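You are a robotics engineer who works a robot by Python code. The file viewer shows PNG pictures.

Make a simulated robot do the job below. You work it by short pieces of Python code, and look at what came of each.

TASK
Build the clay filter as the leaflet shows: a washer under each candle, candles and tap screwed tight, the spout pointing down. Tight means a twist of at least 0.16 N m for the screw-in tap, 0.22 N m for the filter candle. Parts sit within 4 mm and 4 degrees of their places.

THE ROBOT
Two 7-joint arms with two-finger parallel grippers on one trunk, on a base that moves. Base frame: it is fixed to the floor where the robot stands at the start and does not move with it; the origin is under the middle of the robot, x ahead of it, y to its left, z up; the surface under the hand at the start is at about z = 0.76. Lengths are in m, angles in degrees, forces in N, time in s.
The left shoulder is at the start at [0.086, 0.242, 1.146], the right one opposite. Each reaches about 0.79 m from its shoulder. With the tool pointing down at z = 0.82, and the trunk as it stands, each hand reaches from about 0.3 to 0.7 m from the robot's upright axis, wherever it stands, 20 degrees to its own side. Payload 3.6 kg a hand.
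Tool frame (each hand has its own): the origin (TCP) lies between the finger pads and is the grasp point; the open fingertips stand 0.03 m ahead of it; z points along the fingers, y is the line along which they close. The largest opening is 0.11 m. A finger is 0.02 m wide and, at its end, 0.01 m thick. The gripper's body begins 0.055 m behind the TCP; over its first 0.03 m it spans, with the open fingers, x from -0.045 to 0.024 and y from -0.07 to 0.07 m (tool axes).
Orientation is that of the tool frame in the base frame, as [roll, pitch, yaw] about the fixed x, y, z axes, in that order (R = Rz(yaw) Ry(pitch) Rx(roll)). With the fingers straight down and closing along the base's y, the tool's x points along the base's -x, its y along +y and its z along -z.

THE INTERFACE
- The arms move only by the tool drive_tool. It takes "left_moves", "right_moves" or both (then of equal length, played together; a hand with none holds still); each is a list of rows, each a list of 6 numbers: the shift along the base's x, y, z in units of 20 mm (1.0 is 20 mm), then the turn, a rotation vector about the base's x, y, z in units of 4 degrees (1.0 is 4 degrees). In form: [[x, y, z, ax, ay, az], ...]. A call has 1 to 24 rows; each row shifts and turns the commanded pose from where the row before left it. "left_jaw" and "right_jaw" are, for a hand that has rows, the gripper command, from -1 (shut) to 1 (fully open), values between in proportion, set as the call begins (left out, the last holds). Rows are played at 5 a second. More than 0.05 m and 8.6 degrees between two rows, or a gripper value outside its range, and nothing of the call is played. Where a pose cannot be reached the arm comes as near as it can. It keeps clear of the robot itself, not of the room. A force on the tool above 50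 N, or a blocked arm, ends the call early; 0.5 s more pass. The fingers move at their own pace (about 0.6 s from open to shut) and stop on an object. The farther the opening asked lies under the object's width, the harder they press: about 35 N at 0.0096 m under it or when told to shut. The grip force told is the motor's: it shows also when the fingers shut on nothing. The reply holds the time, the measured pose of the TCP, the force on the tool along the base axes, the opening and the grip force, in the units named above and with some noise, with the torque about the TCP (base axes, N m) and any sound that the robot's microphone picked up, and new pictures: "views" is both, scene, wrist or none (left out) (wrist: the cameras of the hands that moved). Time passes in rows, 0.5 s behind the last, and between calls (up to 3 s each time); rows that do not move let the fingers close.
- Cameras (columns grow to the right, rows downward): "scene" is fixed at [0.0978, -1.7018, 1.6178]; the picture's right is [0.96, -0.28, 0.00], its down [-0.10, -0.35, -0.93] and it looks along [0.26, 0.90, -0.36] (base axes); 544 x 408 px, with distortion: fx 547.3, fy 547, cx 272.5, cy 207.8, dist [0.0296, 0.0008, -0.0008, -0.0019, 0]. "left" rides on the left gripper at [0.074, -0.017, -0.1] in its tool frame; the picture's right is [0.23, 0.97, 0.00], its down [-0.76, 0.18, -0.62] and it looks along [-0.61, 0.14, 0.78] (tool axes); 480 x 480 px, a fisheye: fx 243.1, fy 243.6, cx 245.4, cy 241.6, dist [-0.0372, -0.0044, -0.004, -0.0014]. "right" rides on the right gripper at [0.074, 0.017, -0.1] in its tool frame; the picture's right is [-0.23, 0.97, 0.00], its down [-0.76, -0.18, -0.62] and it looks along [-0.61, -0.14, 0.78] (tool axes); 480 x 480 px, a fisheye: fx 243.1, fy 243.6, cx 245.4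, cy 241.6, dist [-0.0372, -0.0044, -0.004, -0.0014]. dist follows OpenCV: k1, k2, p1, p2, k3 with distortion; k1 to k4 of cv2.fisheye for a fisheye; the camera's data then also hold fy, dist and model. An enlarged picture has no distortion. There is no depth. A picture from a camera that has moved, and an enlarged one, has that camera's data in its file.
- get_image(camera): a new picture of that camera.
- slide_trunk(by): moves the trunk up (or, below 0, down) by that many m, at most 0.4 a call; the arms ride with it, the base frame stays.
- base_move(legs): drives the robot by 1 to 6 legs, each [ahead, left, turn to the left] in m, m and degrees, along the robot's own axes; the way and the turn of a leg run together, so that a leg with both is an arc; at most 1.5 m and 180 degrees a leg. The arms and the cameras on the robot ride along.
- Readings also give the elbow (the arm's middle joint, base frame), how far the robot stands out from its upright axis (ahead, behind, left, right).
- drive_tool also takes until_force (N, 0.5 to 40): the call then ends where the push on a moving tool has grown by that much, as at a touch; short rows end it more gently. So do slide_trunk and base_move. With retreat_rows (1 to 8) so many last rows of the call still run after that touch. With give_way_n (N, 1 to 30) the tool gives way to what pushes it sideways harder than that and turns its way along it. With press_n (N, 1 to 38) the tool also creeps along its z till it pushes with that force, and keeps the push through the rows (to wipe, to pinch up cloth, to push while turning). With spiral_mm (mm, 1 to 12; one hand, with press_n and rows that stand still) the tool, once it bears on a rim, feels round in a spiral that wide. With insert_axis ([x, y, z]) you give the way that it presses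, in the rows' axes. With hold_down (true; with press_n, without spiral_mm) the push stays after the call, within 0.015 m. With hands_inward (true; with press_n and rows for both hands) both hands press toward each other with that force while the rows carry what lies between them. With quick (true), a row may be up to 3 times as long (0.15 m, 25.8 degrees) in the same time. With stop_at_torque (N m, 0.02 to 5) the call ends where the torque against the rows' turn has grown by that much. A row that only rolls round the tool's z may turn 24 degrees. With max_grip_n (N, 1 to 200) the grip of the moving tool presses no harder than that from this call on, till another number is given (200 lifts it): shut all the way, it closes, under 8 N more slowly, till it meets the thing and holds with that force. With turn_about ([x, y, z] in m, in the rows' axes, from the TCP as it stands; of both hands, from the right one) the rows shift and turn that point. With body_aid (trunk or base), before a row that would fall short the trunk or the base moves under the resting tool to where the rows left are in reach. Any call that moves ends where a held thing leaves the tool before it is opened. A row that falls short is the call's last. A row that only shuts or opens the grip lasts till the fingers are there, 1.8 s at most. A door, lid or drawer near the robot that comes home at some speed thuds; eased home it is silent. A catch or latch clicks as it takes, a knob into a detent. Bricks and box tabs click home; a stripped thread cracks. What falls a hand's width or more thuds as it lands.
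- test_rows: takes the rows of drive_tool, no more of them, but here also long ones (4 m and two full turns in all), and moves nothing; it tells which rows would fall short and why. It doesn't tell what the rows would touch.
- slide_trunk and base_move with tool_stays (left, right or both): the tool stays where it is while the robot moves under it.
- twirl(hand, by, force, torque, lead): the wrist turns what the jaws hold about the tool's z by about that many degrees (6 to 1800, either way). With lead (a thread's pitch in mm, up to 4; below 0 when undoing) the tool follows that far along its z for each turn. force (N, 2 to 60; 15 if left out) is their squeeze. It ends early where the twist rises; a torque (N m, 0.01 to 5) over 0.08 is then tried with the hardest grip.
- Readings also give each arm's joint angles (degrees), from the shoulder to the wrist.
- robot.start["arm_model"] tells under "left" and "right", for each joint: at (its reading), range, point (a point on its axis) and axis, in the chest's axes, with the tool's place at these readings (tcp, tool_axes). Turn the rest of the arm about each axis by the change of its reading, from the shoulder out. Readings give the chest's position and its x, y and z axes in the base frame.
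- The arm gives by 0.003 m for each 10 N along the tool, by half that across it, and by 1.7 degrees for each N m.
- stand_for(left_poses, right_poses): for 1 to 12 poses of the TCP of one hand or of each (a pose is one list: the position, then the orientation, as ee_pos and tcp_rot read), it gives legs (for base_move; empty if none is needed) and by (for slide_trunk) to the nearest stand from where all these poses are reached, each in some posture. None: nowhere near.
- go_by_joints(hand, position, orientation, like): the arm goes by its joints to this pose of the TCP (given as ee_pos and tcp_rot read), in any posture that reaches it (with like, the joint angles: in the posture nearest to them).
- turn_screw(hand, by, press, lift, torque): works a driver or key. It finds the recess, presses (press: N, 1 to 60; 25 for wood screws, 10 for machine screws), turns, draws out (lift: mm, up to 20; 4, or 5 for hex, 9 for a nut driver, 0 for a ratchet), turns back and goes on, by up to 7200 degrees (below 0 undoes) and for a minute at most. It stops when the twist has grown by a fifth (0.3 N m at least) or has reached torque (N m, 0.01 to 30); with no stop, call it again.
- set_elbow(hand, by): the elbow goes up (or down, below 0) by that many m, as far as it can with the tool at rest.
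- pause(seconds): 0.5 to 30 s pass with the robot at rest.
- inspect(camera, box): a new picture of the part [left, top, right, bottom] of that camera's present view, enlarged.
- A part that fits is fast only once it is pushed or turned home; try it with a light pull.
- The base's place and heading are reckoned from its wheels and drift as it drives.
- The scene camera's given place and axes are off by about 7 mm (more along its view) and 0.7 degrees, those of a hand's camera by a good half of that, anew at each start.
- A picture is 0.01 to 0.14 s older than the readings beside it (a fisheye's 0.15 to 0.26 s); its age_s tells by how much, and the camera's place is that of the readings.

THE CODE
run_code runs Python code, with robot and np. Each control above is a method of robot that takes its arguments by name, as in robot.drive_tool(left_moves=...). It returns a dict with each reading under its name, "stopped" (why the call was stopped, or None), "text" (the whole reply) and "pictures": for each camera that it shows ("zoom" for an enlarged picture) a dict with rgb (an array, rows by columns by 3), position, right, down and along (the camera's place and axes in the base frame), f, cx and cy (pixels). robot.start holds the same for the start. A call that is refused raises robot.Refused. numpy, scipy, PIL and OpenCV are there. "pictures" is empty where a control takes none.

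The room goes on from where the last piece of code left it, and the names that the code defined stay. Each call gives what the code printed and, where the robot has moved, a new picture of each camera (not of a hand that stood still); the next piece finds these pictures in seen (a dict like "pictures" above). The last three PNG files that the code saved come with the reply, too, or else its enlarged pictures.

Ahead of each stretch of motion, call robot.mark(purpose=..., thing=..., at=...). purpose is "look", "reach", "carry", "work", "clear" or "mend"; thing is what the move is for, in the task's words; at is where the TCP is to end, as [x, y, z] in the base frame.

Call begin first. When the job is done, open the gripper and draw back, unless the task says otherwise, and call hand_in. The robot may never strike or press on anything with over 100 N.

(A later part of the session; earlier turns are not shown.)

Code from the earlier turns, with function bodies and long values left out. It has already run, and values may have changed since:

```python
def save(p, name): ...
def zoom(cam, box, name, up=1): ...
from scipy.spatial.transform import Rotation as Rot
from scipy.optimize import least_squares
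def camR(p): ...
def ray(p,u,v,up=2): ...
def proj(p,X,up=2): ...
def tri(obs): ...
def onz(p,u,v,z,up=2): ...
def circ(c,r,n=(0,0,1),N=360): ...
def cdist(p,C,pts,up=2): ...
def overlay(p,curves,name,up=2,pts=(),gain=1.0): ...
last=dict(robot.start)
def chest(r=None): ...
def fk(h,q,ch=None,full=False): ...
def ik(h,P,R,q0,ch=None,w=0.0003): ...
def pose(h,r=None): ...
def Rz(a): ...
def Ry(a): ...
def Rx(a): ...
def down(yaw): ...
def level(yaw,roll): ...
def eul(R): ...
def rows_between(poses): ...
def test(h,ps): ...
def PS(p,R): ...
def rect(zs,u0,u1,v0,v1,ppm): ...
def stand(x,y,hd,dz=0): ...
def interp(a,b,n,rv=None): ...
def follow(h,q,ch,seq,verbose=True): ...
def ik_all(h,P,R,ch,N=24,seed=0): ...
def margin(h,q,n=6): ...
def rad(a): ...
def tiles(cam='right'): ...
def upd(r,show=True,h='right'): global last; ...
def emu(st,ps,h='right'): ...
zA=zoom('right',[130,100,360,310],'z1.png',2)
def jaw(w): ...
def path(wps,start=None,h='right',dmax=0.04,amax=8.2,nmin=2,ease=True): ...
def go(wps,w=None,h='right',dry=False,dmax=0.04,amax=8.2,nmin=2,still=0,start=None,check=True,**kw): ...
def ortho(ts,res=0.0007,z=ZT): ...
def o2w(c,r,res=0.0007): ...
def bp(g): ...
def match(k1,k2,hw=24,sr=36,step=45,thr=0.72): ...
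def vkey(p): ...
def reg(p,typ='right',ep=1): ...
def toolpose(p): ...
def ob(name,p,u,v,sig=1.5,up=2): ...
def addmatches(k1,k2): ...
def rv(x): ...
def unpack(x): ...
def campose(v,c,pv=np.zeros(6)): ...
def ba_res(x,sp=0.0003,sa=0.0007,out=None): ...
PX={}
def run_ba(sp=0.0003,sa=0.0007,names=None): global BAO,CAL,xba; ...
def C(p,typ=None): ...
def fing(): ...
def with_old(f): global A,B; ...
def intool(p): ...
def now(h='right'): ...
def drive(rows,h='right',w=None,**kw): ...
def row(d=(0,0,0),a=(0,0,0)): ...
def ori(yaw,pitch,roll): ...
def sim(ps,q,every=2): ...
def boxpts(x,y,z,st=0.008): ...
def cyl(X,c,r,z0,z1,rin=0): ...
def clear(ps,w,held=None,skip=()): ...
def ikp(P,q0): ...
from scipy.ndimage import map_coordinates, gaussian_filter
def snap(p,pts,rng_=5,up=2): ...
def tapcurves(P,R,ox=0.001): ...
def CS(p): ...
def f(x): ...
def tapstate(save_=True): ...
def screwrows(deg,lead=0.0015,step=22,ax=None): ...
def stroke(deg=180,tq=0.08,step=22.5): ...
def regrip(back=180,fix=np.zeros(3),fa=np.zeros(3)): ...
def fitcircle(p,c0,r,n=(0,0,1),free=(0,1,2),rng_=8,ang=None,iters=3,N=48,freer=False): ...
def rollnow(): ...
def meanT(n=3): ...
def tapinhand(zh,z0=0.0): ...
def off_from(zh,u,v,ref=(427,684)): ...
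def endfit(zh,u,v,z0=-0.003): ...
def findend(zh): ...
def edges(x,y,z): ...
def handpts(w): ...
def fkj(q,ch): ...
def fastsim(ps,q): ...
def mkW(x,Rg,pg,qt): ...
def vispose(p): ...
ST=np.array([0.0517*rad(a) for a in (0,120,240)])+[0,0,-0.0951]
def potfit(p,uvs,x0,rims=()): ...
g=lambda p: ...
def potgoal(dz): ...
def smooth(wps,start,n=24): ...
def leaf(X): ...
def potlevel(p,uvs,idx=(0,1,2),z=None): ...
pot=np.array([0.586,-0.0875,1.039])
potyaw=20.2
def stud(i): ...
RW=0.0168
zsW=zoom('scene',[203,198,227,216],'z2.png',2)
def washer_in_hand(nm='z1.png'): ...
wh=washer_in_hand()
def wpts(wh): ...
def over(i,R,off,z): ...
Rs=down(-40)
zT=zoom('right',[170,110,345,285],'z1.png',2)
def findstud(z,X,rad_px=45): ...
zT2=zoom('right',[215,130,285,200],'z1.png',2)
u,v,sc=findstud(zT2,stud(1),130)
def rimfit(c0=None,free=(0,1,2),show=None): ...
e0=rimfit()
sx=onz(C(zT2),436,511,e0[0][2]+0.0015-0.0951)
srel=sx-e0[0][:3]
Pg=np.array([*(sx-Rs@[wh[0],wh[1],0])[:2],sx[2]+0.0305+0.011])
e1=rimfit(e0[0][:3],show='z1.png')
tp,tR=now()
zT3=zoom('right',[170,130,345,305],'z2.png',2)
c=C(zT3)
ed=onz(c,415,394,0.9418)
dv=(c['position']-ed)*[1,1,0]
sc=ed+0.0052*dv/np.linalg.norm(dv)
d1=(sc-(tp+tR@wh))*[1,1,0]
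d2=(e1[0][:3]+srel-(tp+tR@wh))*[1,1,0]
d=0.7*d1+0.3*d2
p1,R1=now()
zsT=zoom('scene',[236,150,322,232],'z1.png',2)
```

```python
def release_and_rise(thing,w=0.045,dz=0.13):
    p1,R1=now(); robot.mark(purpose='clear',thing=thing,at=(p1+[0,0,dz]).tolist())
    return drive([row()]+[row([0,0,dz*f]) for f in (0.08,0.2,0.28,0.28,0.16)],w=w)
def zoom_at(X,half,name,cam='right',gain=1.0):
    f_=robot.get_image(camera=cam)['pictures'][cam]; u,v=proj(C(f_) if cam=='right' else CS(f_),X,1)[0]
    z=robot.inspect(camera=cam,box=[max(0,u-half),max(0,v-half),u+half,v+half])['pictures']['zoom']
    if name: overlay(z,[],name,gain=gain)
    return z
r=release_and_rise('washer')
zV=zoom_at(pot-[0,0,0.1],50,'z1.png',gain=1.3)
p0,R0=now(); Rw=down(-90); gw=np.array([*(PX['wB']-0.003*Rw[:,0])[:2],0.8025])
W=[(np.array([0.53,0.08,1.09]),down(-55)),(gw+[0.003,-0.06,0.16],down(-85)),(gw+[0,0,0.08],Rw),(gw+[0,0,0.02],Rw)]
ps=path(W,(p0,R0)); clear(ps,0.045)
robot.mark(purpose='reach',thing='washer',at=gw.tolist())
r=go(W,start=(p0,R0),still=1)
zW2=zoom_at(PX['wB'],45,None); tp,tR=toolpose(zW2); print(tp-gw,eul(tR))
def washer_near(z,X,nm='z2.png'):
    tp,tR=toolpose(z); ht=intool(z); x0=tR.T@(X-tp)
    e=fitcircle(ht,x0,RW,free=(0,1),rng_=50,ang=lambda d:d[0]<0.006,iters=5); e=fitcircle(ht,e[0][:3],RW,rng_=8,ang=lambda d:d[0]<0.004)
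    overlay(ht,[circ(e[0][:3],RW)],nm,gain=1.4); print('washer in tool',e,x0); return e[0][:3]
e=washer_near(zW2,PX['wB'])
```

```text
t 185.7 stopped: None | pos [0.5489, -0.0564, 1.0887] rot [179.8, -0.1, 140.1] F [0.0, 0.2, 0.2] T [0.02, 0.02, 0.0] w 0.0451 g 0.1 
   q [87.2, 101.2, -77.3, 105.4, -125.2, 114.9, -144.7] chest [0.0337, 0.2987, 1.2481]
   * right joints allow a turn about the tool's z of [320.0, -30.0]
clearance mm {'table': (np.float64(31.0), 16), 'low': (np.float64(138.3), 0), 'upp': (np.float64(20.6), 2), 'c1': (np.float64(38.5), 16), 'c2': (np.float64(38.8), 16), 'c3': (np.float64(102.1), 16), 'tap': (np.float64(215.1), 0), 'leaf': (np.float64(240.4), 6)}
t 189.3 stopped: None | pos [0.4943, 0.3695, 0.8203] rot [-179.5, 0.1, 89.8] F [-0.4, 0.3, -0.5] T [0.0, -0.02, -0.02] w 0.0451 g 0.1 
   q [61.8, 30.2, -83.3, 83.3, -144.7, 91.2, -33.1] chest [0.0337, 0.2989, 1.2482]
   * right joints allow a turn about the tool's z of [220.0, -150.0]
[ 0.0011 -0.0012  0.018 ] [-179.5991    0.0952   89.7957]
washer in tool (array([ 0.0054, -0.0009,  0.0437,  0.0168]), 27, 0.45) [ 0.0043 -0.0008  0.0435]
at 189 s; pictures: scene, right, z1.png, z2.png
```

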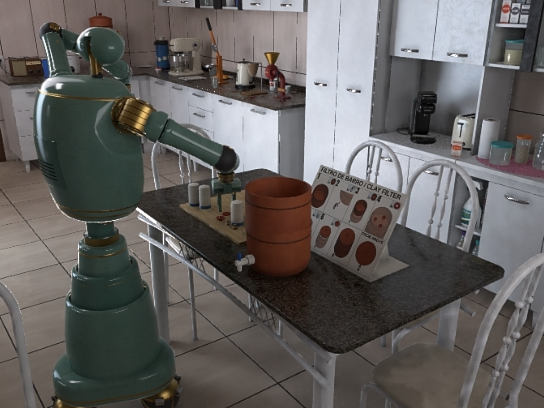

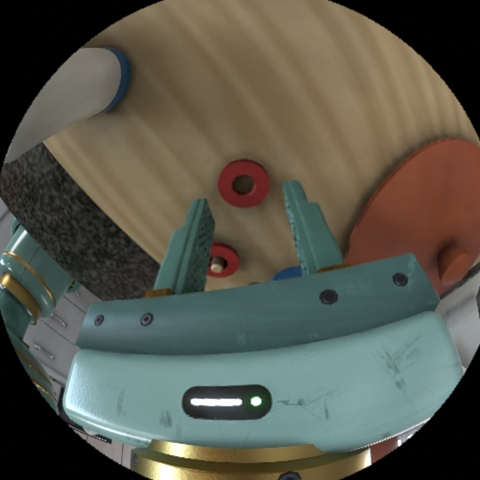

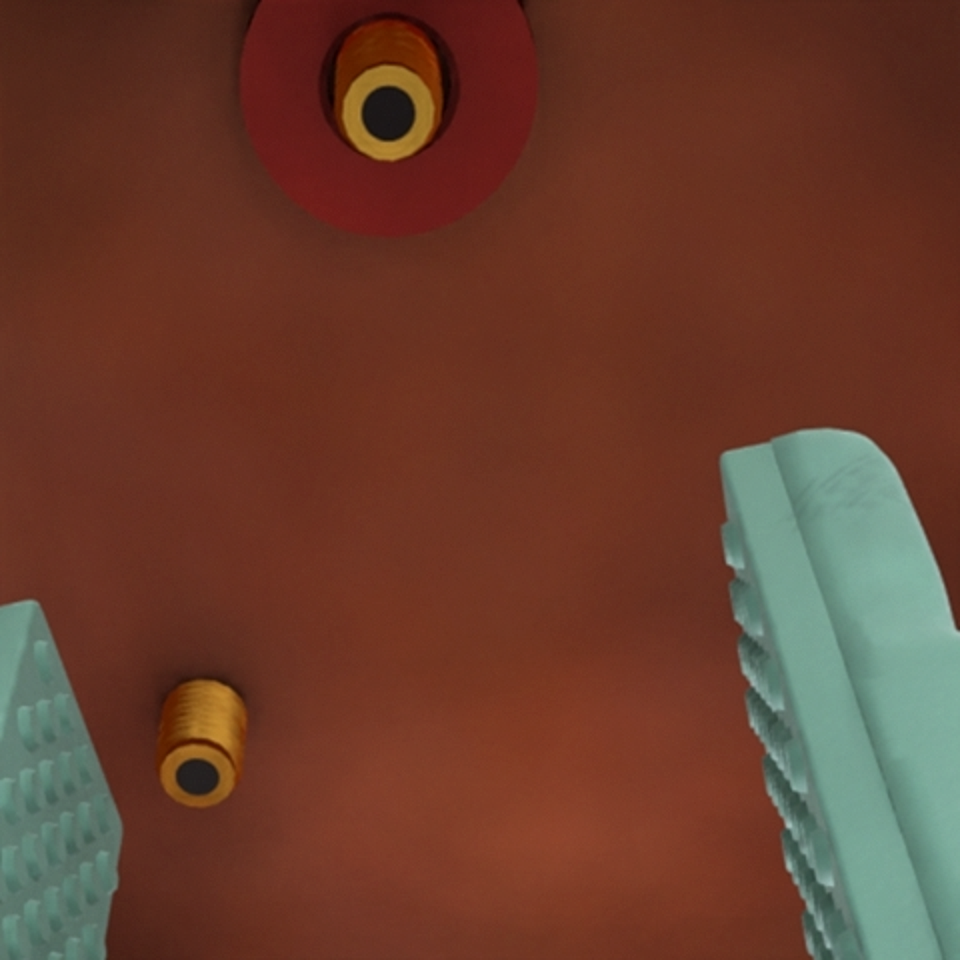

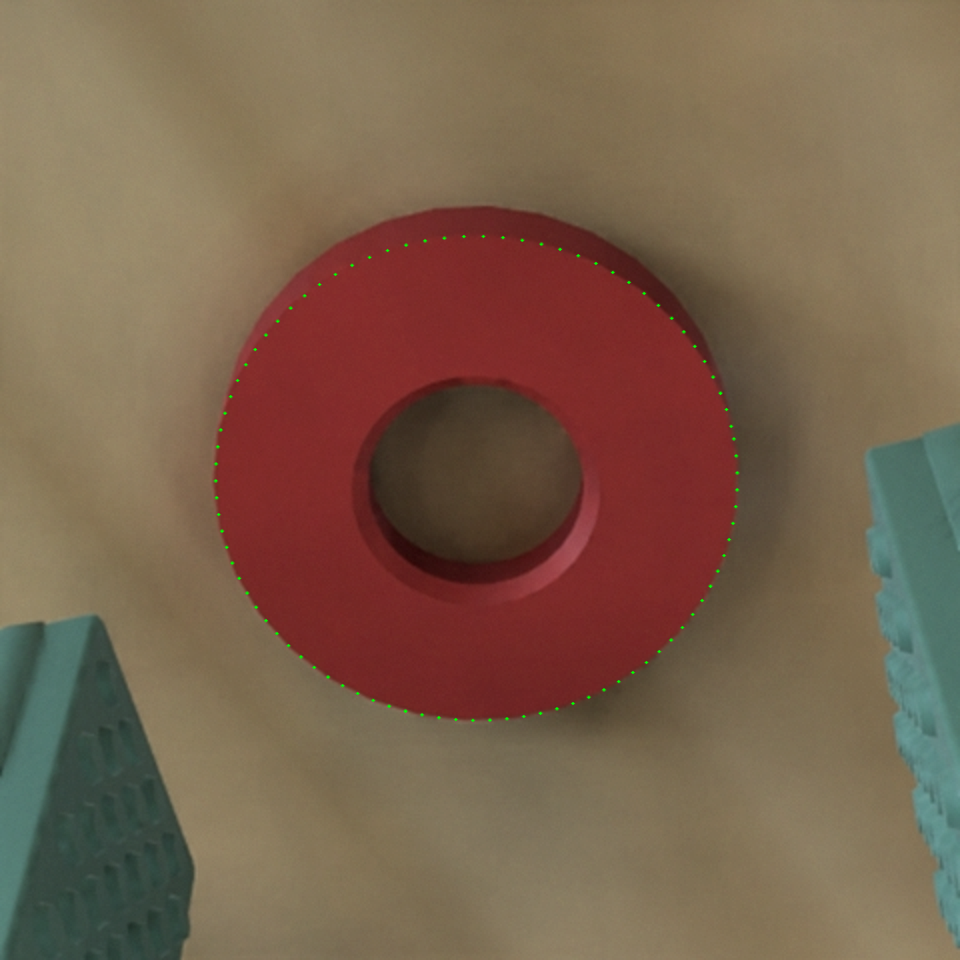

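```python
def levelfix(R,Rg): return np.degrees(Rot.from_matrix(Rg@R.T).as_rotvec())
d=tR@e-Rw@[0.003,0,0]; dz=d[2]+0.025; d[2]=0; print(d,dz)
r=drive([row(d+[0,0,(dz+0.004)*0.55],levelfix(tR,Rw)),row([0,0,(dz+0.004)*0.45])]+[row([0,0,-0.001])]*10,until_force=2.0)
assert r['stopped'] and abs(r['right_ee_pos'][2]-0.8022)<0.003
r=drive([row([0,0,0.0005])]+[row()]*2,w=0,max_grip_n=12)
assert 0.029<r['right_grip_width']<0.036
robot.mark(purpose='carry',thing='washer',at=(stud(0)+[0,0,0.015]).tolist())
p0,R0=now(); Rs=down(-160); Pg=over(0,Rs,[0.003,0],1.03)
W=[(p0+[0,0,0.07],R0),(p0+[0.01,-0.05,0.18],down(-100)),(np.array([0.575,0.12,1.1]),down(-140)),(Pg+[-0.004,0.012,0.065],Rs),(Pg,Rs)]
ps=path(W,(p0,R0)); clear(ps,0.032,wpts(wh)); Q,E=fastsim(ps,last['right_joint angles']); print(len(ps)-1,Q[-1].round(0))
r=go(W,start=(p0,R0),still=1)
wh=washer_in_hand()
def seestud(i,nm='z2.png'):
    e0=rimfit(); z=zoom_at(stud(i),35,None); u,v,sc=findstud(z,stud(i),130)
    zz=e0[0][2]+0.0015-0.0951; e=fitcircle(C(z),onz(C(z),u,v,zz),0.003,free=(0,1),rng_=10,freer=True)
    overlay(C(z),[circ(e[0][:3],e[0][3])],nm,gain=1.3); print('rim',e0,'stud',e,sc,'rel',e[0][:3]-e0[0][:3],Rz(potyaw)@ST[i]); return e0[0][:3],e[0][:3],toolpose(z)
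rim0,sx,(tp,tR)=seestud(0); print(tp-Pg,eul(tR))
```

```text
[-0.0012  0.0023  0.    ] -0.018712783318713518
t 192.0 stopped: stopped in row 10 (right hand): the force on the tool changed by as much as was asked; the commanded pose now lies on the row's line, as far along as the tool got | pos [0.495, 0.3726, 0.8015] rot [180.0, 0.2, 90.0] F [-0.5, -0.8, 1.5] T [0.0, 0.05, -0.02] w 0.0451 g 0.7 
   q [60.3, 28.2, -83.6, 79.8, -145.3, 88.9, -33.0] chest [0.0336, 0.2988, 1.2482]
   * right joints allow a turn about the tool's z of [210.0, -160.0]
   * stopped in row 10 (right hand) the force on the tool changed by as much as was asked; the commanded pose now lies on the row's line, as far along as the tool got
t 193.7 stopped: None | pos [0.4948, 0.3749, 0.8023] rot [-179.9, 0.0, 89.9] F [-0.2, 0.8, -0.1] T [0.01, -0.01, 0.0] w 0.0309 g 9.6 
   q [60.3, 28.4, -83.5, 80.0, -145.1, 88.7, -33.0] chest [0.0338, 0.2988, 1.2482]
   * left_mean force [0.08, -0.21, -0.2]
   * right_mean force [-0.1, 0.07, 0.02]
   * right joints allow a turn about the tool's z of [210.0, -160.0]
clearance mm {'table': (np.float64(11.6), 0), 'low': (np.float64(79.4), 19), 'upp': (np.float64(28.6), 15), 'c1': (np.float64(38.4), 0), 'c2': (np.float64(36.4), 0), 'c3': (np.float64(95.7), 0), 'tap': (np.float64(155.5), 19), 'leaf': (np.float64(180.9), 19)}
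19 [  79.   88.  -77.   81. -123.  104.  -30.]
t 197.9 stopped: None | pos [0.6299, -0.0703, 1.029] rot [-180.0, 0.1, 20.2] F [0.6, 0.0, -0.9] T [0.01, -0.01, 0.01] w 0.0309 g 9.7 
   q [78.0, 88.2, -76.8, 82.2, -122.4, 103.5, -29.5] chest [0.0337, 0.2986, 1.2482]
   * right joints allow a turn about the tool's z of [200.0, -140.0]
washer (array([ 0.0016, -0.    ,  0.0257,  0.0168]), 24, 0.58) (array([ 0.0015, -0.0001,  0.0257,  0.0078]), 29, 0.61)
rim (array([ 0.5872, -0.0868,  1.036 ,  0.1003]), 38, 0.62) stud (array([ 0.6354, -0.0689,  0.9424,  0.0029]), 48, 0.25) 2.19 rel [ 0.0482  0.0179 -0.0936] [ 0.0485  0.0179 -0.0951]
[-0.0019 -0.0007  0.0001] [179.9237   0.2115  20.048 ]
at 198 s; pictures: scene, right, z1.png, z2.png
```

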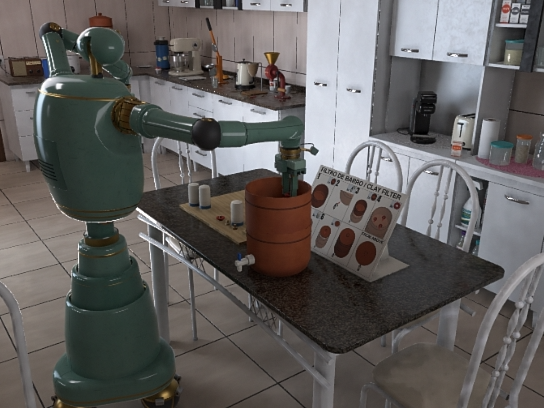

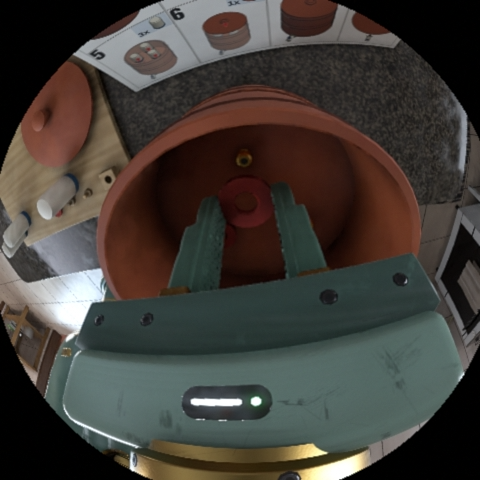

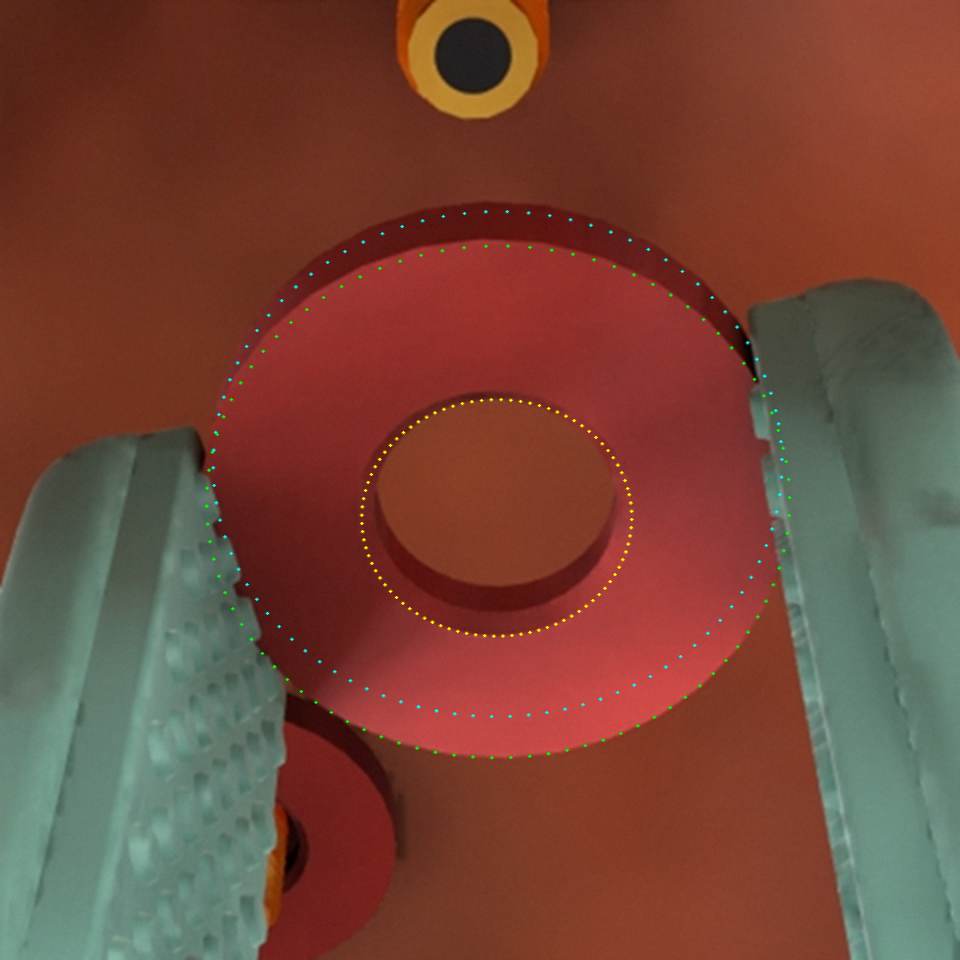

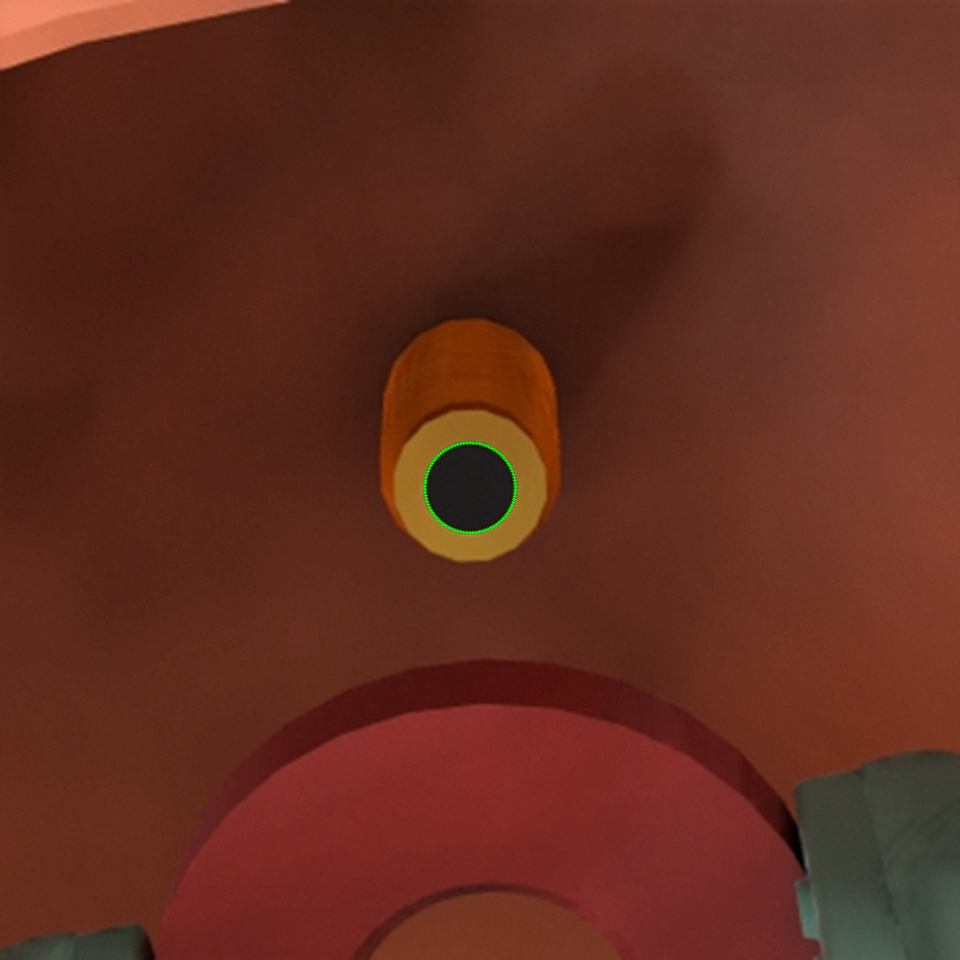

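```python
wh=np.array([0.0021,0,0.0252])
def approach_stud(sx,Rs,wh,start):
    Pg=np.array([*(sx-Rs@[wh[0],wh[1],0])[:2],sx[2]+0.0305+0.009])
    go([(Pg+[0,0,0.025],Rs),(Pg,Rs)],start=start,dmax=0.02,still=1)
    z=robot.inspect(camera='right',box=[205,160,285,240])['pictures']['zoom']; tp,tR=toolpose(z); print(tp-Pg)
    e1=rimfit(rim0); print(e1,'by rim',(e1[0][:3]+sx-rim0-(tp+tR@wh))*1000)
    w_=tp+tR@wh; overlay(C(z),[circ([w_[0],w_[1],sx[2]],0.0029),circ([w_[0],w_[1],sx[2]],0.005)],'z1.png',gain=2.0)
    return z
zT3=approach_stud(sx,Rs,wh,(tp,tR))
```

```text
t 199.1 stopped: None | pos [0.6351, -0.0686, 0.9803] rot [-180.0, 0.1, 20.2] F [0.0, 0.5, 0.0] T [0.01, 0.01, 0.0] w 0.0309 g 10.1 
   q [72.5, 85.6, -79.1, 79.0, -117.2, 93.0, -25.6] chest [0.0339, 0.2987, 1.2482]
   * right joints allow a turn about the tool's z of [190.0, -140.0]
[ 0.0023  0.0008 -0.0009]
(array([ 0.5885, -0.0857,  1.0356,  0.1003]), 20, 0.52) by rim [ -1.0164   0.3275 -13.7681]
at 199 s; pictures: scene, right, z1.png
```

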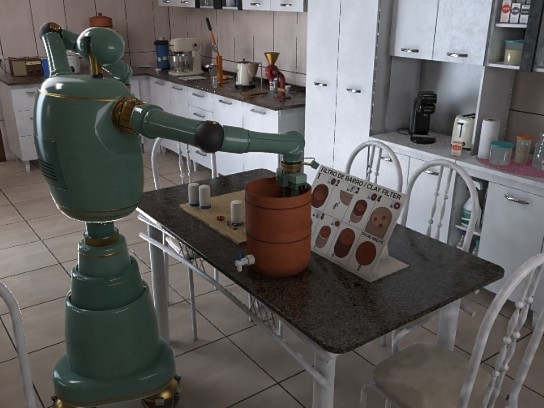

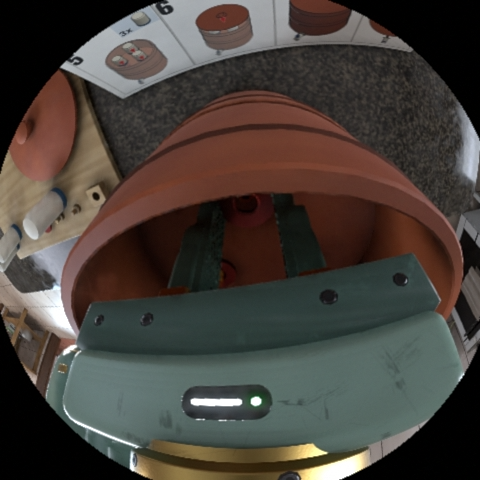

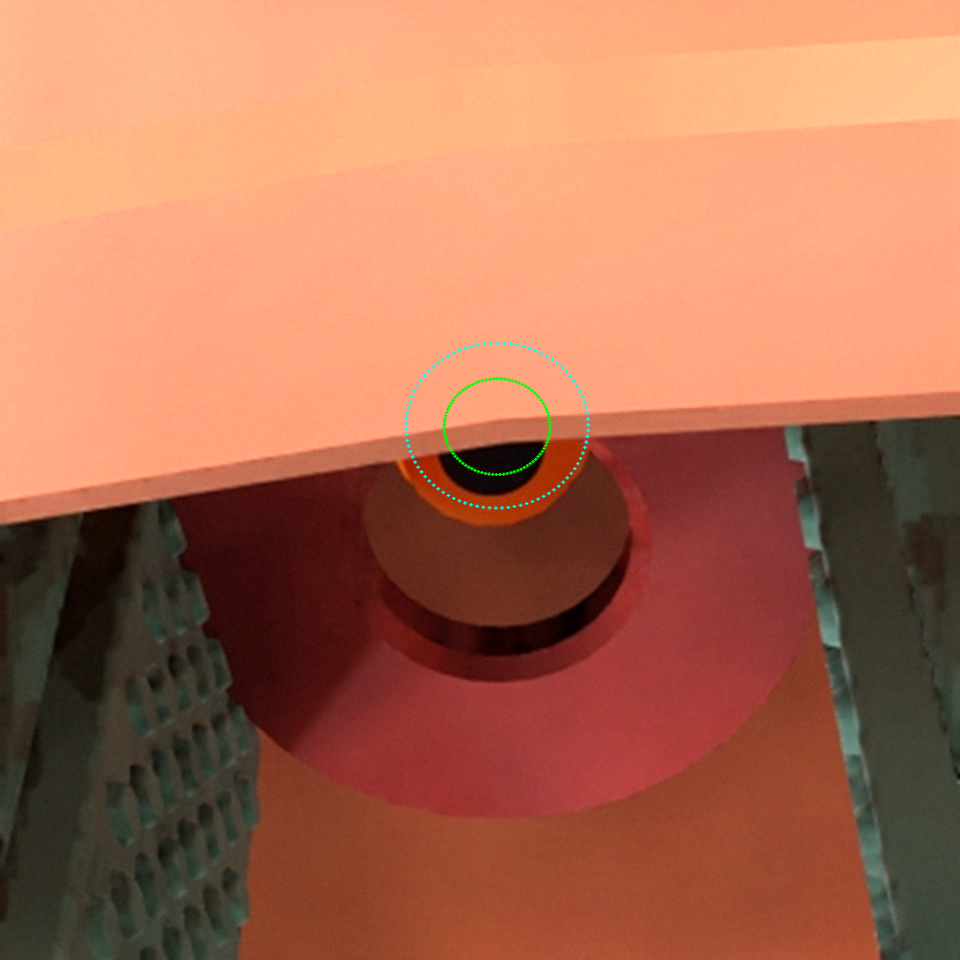

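```python
def seat_washer(z,uv,wh,sx):
    tp,tR=toolpose(z); d=(onz(C(z),*uv,sx[2])-(tp+tR@wh))*[1,1,0]; print('fix',d*1000); assert np.linalg.norm(d)<0.003
    r=drive([row(d+[0,0,-0.002]),row([0,0,-0.003])]+[row([0,0,-0.0015])]*17,until_force=2.0)
    p1,_=now(); print('sank',(p1-tp)*1000,p1); return p1
p1=seat_washer(zT3,(492,446),wh,sx); assert p1[2]<0.9625
r=release_and_rise('washer')
zV=zoom_at(stud(0)-0.02*rad(20),65,'z1.png',gain=1.3)
e=fitcircle(C(zA),onz(C(zA),187,230,0.7865),RW,free=(0,1),rng_=5); print(e)
e2=fitcircle(CS(zsW),e[0][:3],RW,free=(0,2),rng_=12,ang=lambda d:d[1]>-0.004); print(e2)
wP=np.array([e[0][0],e[0][1],e2[0][2]])
p0,R0=now(); Rw=down(-220); gw=np.array([*(wP-0.003*Rw[:,0])[:2],wP[2]+0.024])
W=[(np.array([0.57,0.09,1.09]),down(-180)),(gw+[0.01,-0.04,0.17],down(-215)),(gw+[0,0,0.09],Rw),(gw+[0,0,0.025],Rw)]
ps=path(W,(p0,R0)); clear(ps+[(gw,Rw)],0.045); Q,E=fastsim(ps,last['right_joint angles']); print(len(ps)-1,Q[::3].round(0))
robot.mark(purpose='reach',thing='washer',at=gw.tolist())
r=go(W,start=(p0,R0),still=1)
zW2=zoom_at(wP,45,None); tp,tR=toolpose(zW2); print(tp-gw,eul(tR))
e=washer_near(zW2,wP)
```

```text
fix [-1.1961  0.1073 -0.    ]
t 202.7 stopped: stopped in row 16 (right hand): the force on the tool changed by as much as was asked; the commanded pose now lies on the row's line, as far along as the tool got | pos [0.632, -0.0695, 0.9587] rot [-179.9, 0.0, 20.2] F [-0.5, -0.7, 1.5] T [0.04, 0.02, 0.02] w 0.0309 g 9.9 
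   q [69.7, 85.0, -80.1, 78.4, -114.8, 88.1, -23.8] chest [0.0335, 0.2987, 1.2482]
   * right joints allow a turn about the tool's z of [190.0, -150.0]
   * stopped in row 16 (right hand) the force on the tool changed by as much as was asked; the commanded pose now lies on the row's line, as far along as the tool got
sank [ -3.8666  -0.8104 -21.6488] [ 0.6319 -0.0696  0.9593]
t 204.5 stopped: None | pos [0.6326, -0.0707, 1.0879] rot [-179.9, 0.0, 20.2] F [-0.5, 0.2, 0.1] T [0.02, -0.02, 0.03] w 0.0451 g 0.0 
   q [81.9, 87.5, -69.5, 81.3, -132.0, 119.0, -37.8] chest [0.0338, 0.2987, 1.2482]
   * right joints allow a turn about the tool's z of [210.0, -130.0]
(array([0.46  , 0.3198, 0.7865, 0.0168]), 45, 0.93)
(array([0.46  , 0.3198, 0.7856, 0.0168]), 23, 0.57)
clearance mm {'table': (np.float64(18.1), 17), 'low': (np.float64(139.0), 0), 'upp': (np.float64(20.7), 2), 'c1': (np.float64(32.5), 17), 'c2': (np.float64(65.6), 17), 'c3': (np.float64(137.9), 17), 'tap': (np.float64(215.4), 1), 'leaf': (np.float64(216.3), 2)}
16 [[  82.   88.  -70.   81. -132.  119.  -38.]
 [  81.   85.  -69.   98. -131.  120.   -9.]
 [  80.   77.  -67.  111. -133.  123.   25.]
 [  72.   63.  -66.  120. -139.  121.   63.]
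 [  63.   48.  -68.  116. -150.  118.   88.]
 [  52.   40.  -71.  103. -158.  106.   95.]]
t 208.1 stopped: None | pos [0.4561, 0.3226, 0.8333] rot [179.8, 0.2, -40.3] F [-0.5, 0.4, 0.4] T [0.0, -0.01, 0.01] w 0.0451 g 0.1 
   q [55.6, 39.5, -79.0, 100.6, -152.0, 96.9, 100.7] chest [0.0339, 0.299, 1.2478]
   * right joints allow a turn about the tool's z of [80.0, -300.0]
[-0.0022  0.0031  0.0235] [179.8326   0.1937 -40.3254]
washer in tool (array([ 0.0045, -0.0004,  0.0493,  0.0168]), 27, 0.32) [0.0069 0.0007 0.0475]
at 208 s; pictures: scene, right, z1.png, z2.png
```

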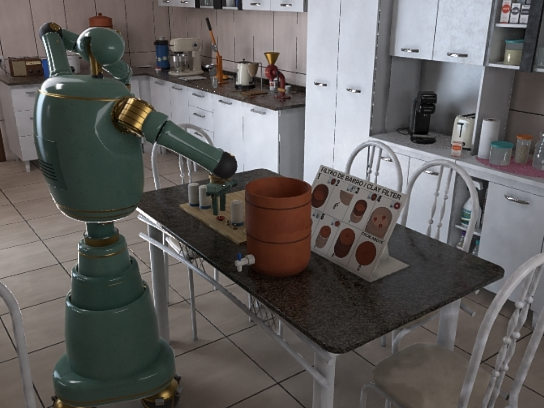

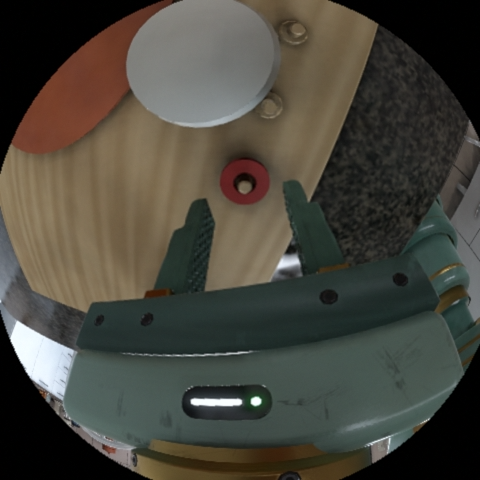

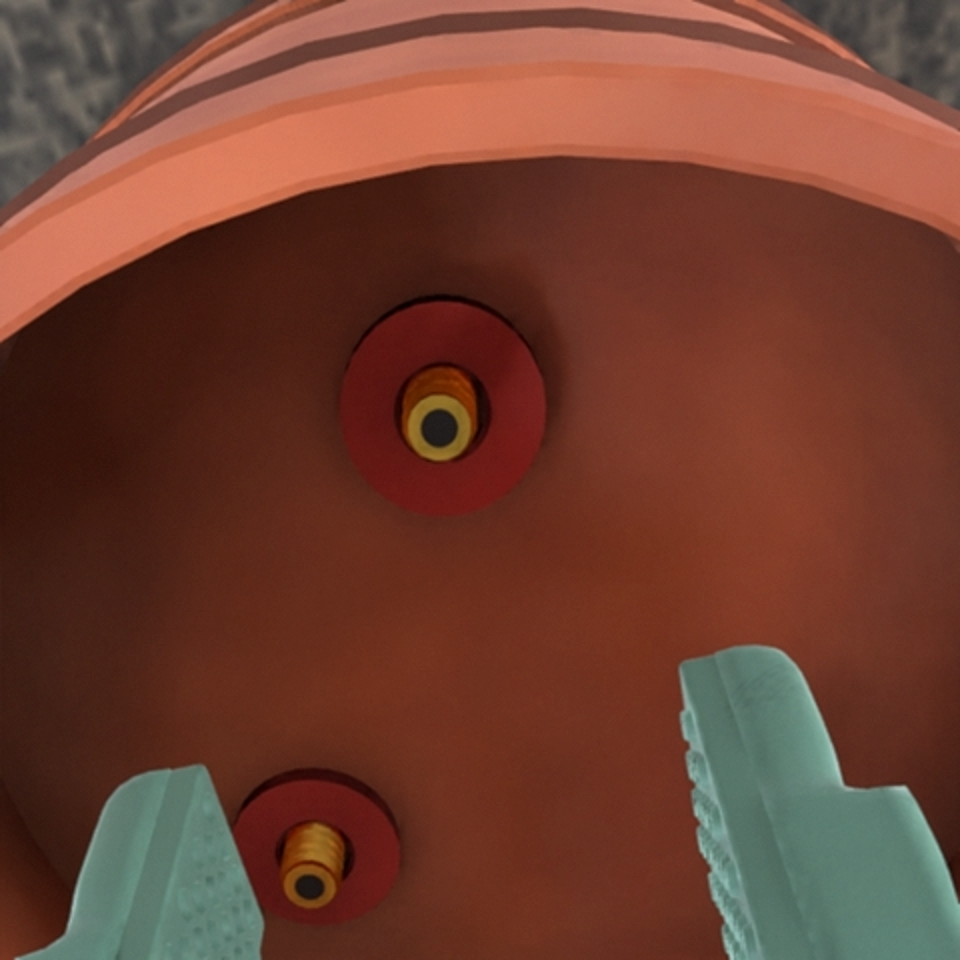

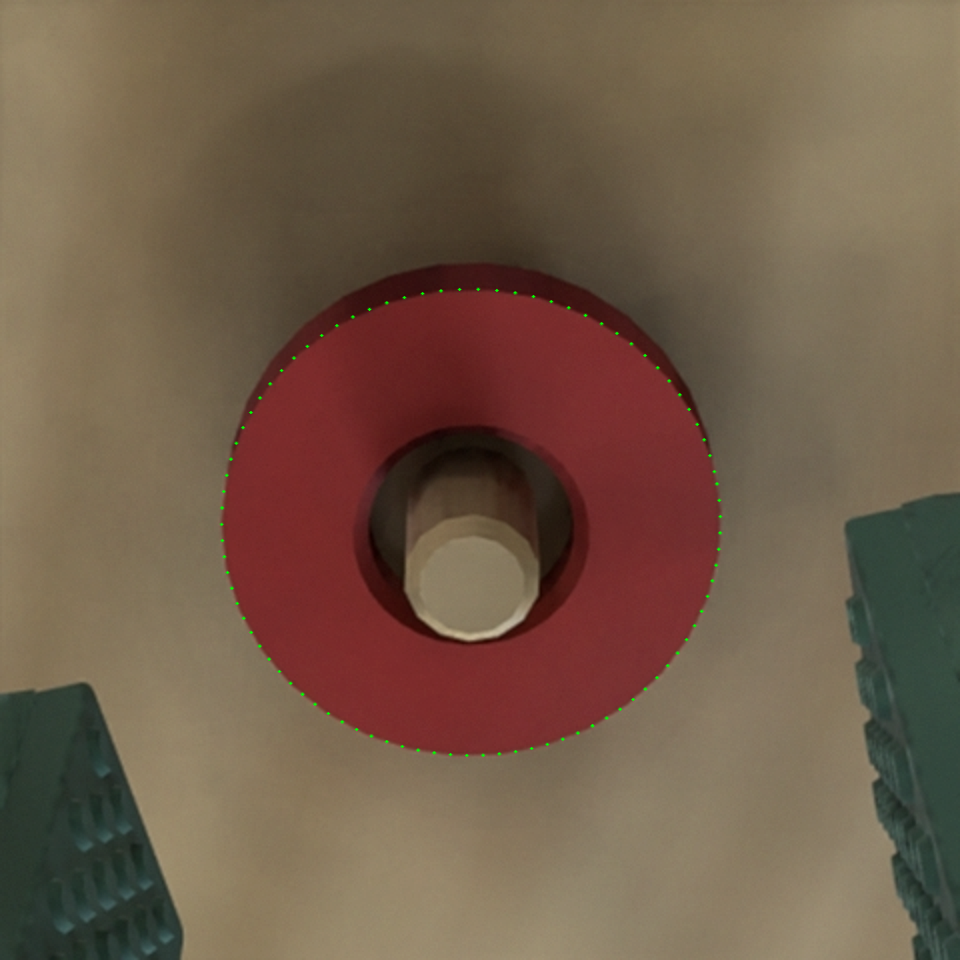

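```python
d=tR@e-Rw@[0.003,0,0.024]; print(d)
r=drive([row(d*[0.7,0.7,0.3],levelfix(tR,Rw)),row(d*[0.3,0.3,0.45]),row(d*[0,0,0.25]),row()])
wh=washer_in_hand(); assert 0.0215<wh[2]<0.0258 and abs(wh[1])<0.002
r=drive([row()],w=0,max_grip_n=12)
assert 0.029<r['right_grip_width']<0.036
robot.mark(purpose='carry',thing='washer',at=(stud(2)+[0,0,0.015]).tolist())
p0,R0=now(); Rs=down(-280); Pg=over(2,Rs,wh,1.03)
W=[(p0+[0,0,0.07],R0),(p0+[0.01,-0.04,0.18],down(-232)),(np.array([0.53,0.09,1.1]),down(-258)),(Pg+[-0.002,0.012,0.065],Rs),(Pg,Rs)]
ps=path(W,(p0,R0)); clear(ps,0.032,wpts(wh)); Q,E=fastsim(ps,last['right_joint angles']); print(len(ps)-1,Q[::3].round(0),Q[-1].round(0))
t=robot.test_rows(right_moves=rows_between(ps+[(Pg+[0,0,0.07],Rs),(np.array([0.53,0.09,1.1]),down(-220)),(np.array([0.39,0.5,0.95]),down(-140))]))['text']; print(t); assert 'every row' in t
r=go(W,start=(p0,R0),still=1)
wh=washer_in_hand()
rim0,sx,(tp,tR)=seestud(2); print(tp-Pg,eul(tR))
```

```text
[ 0.0012 -0.0007 -0.0253]
t 209.1 stopped: None | pos [0.4594, 0.3227, 0.8087] rot [-179.9, -0.4, -39.6] F [0.0, -0.3, -0.2] T [-0.02, -0.05, 0.01] w 0.0451 g 0.0 
   q [53.4, 38.2, -79.3, 96.8, -152.9, 93.5, 100.1] chest [0.0339, 0.2989, 1.2477]
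   * right joints allow a turn about the tool's z of [80.0, -310.0]
washer (array([0.0015, 0.0009, 0.0252, 0.0168]), 27, 0.41) (array([0.0017, 0.0008, 0.0252, 0.0073]), 18, 0.45)
t 210.4 stopped: None | pos [0.4591, 0.3228, 0.8089] rot [179.9, -0.3, -39.7] F [-0.3, -0.9, 0.4] T [-0.04, 0.03, -0.03] w 0.031 g 9.8 
   q [53.5, 38.1, -79.3, 96.7, -152.8, 93.7, 100.0] chest [0.0338, 0.2988, 1.2478]
   * left_mean force [-0.03, 0.02, -0.23]
   * right_mean force [-0.41, 0.03, -0.06]
   * right joints allow a turn about the tool's z of [80.0, -310.0]
clearance mm {'table': (np.float64(15.1), 0), 'low': (np.float64(79.3), 19), 'upp': (np.float64(29.9), 13), 'c1': (np.float64(30.6), 0), 'c2': (np.float64(64.3), 0), 'c3': (np.float64(136.7), 0), 'tap': (np.float64(157.4), 19), 'leaf': (np.float64(237.4), 0)}
19 [[  54.   38.  -79.   97. -153.   94.  100.]
 [  63.   43.  -77.  109. -149.  107.  102.]
 [  71.   55.  -70.  119. -142.  119.  106.]
 [  77.   72.  -64.  121. -134.  124.  102.]
 [  76.   89.  -62.  115. -128.  121.   94.]
 [  74.  100.  -65.   98. -124.  115.   83.]
 [  74.  101.  -74.   88. -118.  103.   84.]] [  74.  101.  -78.   88. -115.   97.   87.]
every row is in reach
t 214.7 stopped: None | pos [0.5769, -0.138, 1.0302] rot [179.9, 0.0, -99.9] F [-0.2, 0.6, 0.0] T [0.0, 0.0, 0.0] w 0.0309 g 11.1 
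   q [71.6, 101.6, -76.4, 88.5, -114.1, 96.2, 86.9] chest [0.0338, 0.2987, 1.2479]
   * right joints allow a turn about the tool's z of [80.0, -260.0]
washer (array([-0.0027, -0.0012,  0.0318,  0.0168]), 6, 0.29) (array([-0.003 , -0.0008,  0.0318,  0.0075]), 38, 0.58)
rim (array([ 0.5881, -0.0865,  1.0386,  0.1003]), 33, 0.51) stud (array([ 0.579 , -0.1368,  0.945 ,  0.0029]), 48, 0.26) 2.46 rel [-0.0091 -0.0503 -0.0936] [-0.0088 -0.0509 -0.0951]
[-0.0008  0.0007  0.0007] [179.9776  -0.0391 -99.9114]
at 215 s; pictures: scene, right, z1.png, z2.png
```

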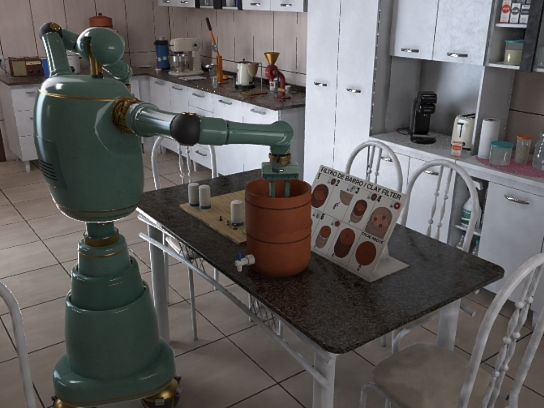

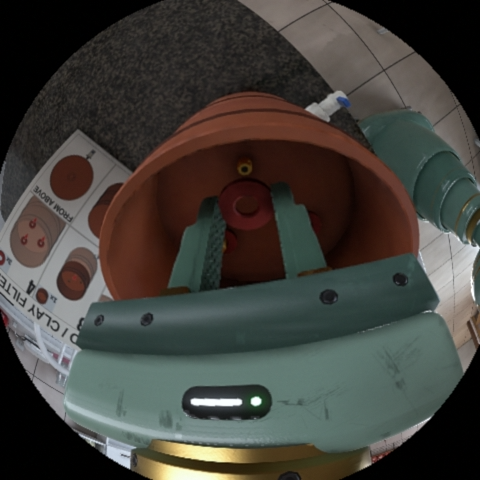

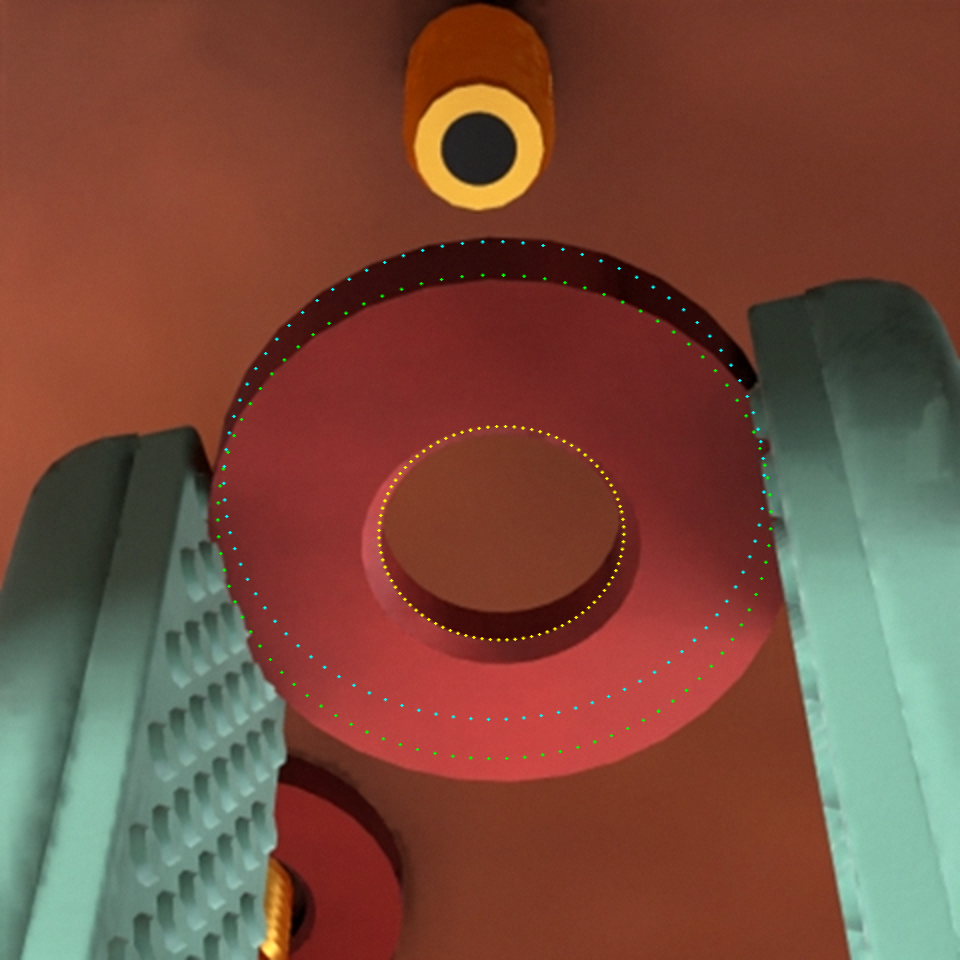

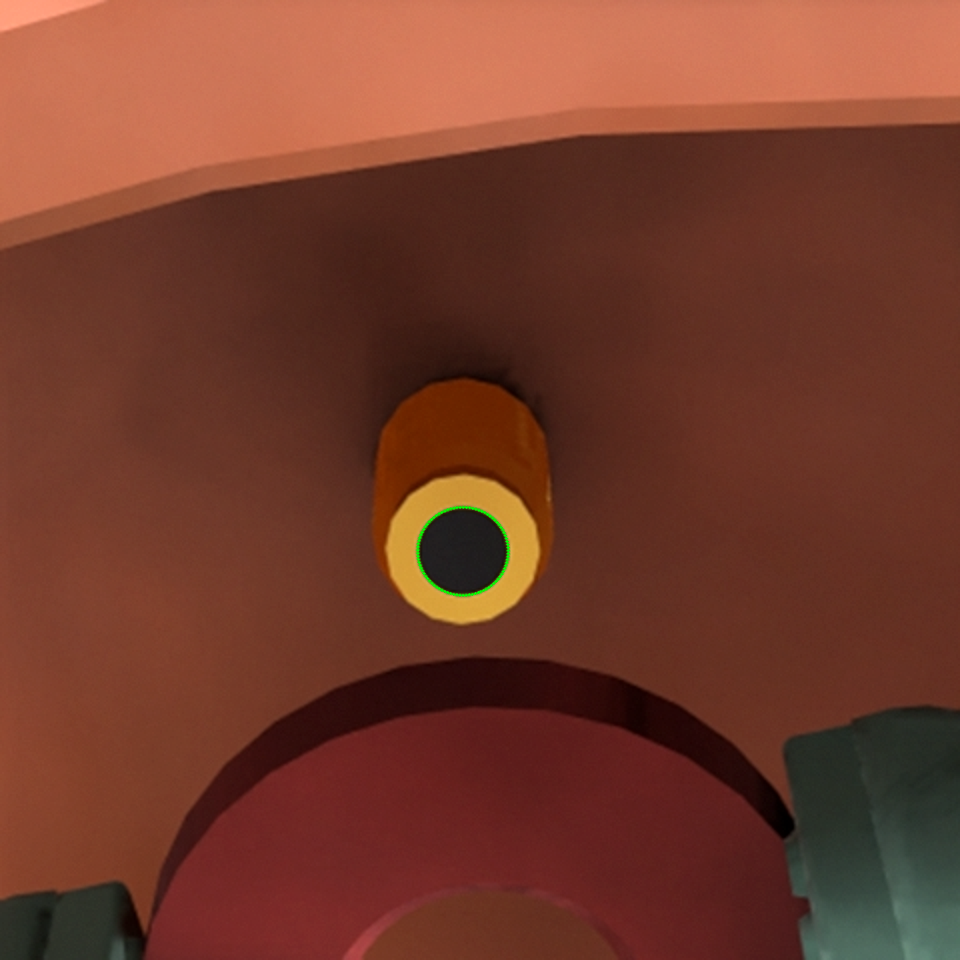

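```python
z=robot.inspect(camera='right',box=[200,160,290,245])['pictures']['zoom']; ht=intool(z)
pts=snap(z,[(500,280),(350,318),(660,322),(500,781),(370,755),(660,742),(745,668),(260,392)],5); pin=snap(z,[(362,540),(640,540),(502,663)],4)
def f(x):
    n=[np.sin(x[3]),0,np.cos(x[3])]; return np.r_[cdist(ht,circ(x[:3],RW,n),pts),cdist(ht,circ(x[:3],0.008,n),pin),(x[2]-0.0252)/0.0005]
s=least_squares(f,[0.0005,0,0.025,0],x_scale=0.001); print(s.x,np.degrees(s.x[3]),s.fun.round(1)); wh=s.x[:3]
sx[2]=0.944
zT3=approach_stud(sx,Rs,wh,(tp,tR))
```

```text
[ 0.0005 -0.0001  0.0242  0.0247] 1.4129355300456483 [ 0.7  0.   0.   0.5  0.6 -0.9 -1.5 -1.  -1.  -0.   0.6 -2. ]
t 216.0 stopped: None | pos [0.5789, -0.1404, 0.9836] rot [-180.0, 0.0, -100.3] F [0.4, 0.8, 0.1] T [0.01, 0.01, 0.01] w 0.0309 g 9.6 
   q [69.6, 99.3, -82.6, 86.4, -109.4, 85.7, 91.1] chest [0.0338, 0.2987, 1.2479]
   * right joints allow a turn about the tool's z of [80.0, -260.0]
[-0.0008 -0.0008  0.0006]
(array([ 0.5861, -0.086 ,  1.0372,  0.1003]), 20, 0.4) by rim [ -1.2262   1.3069 -17.3839]
at 216 s; pictures: scene, right, z1.png
```

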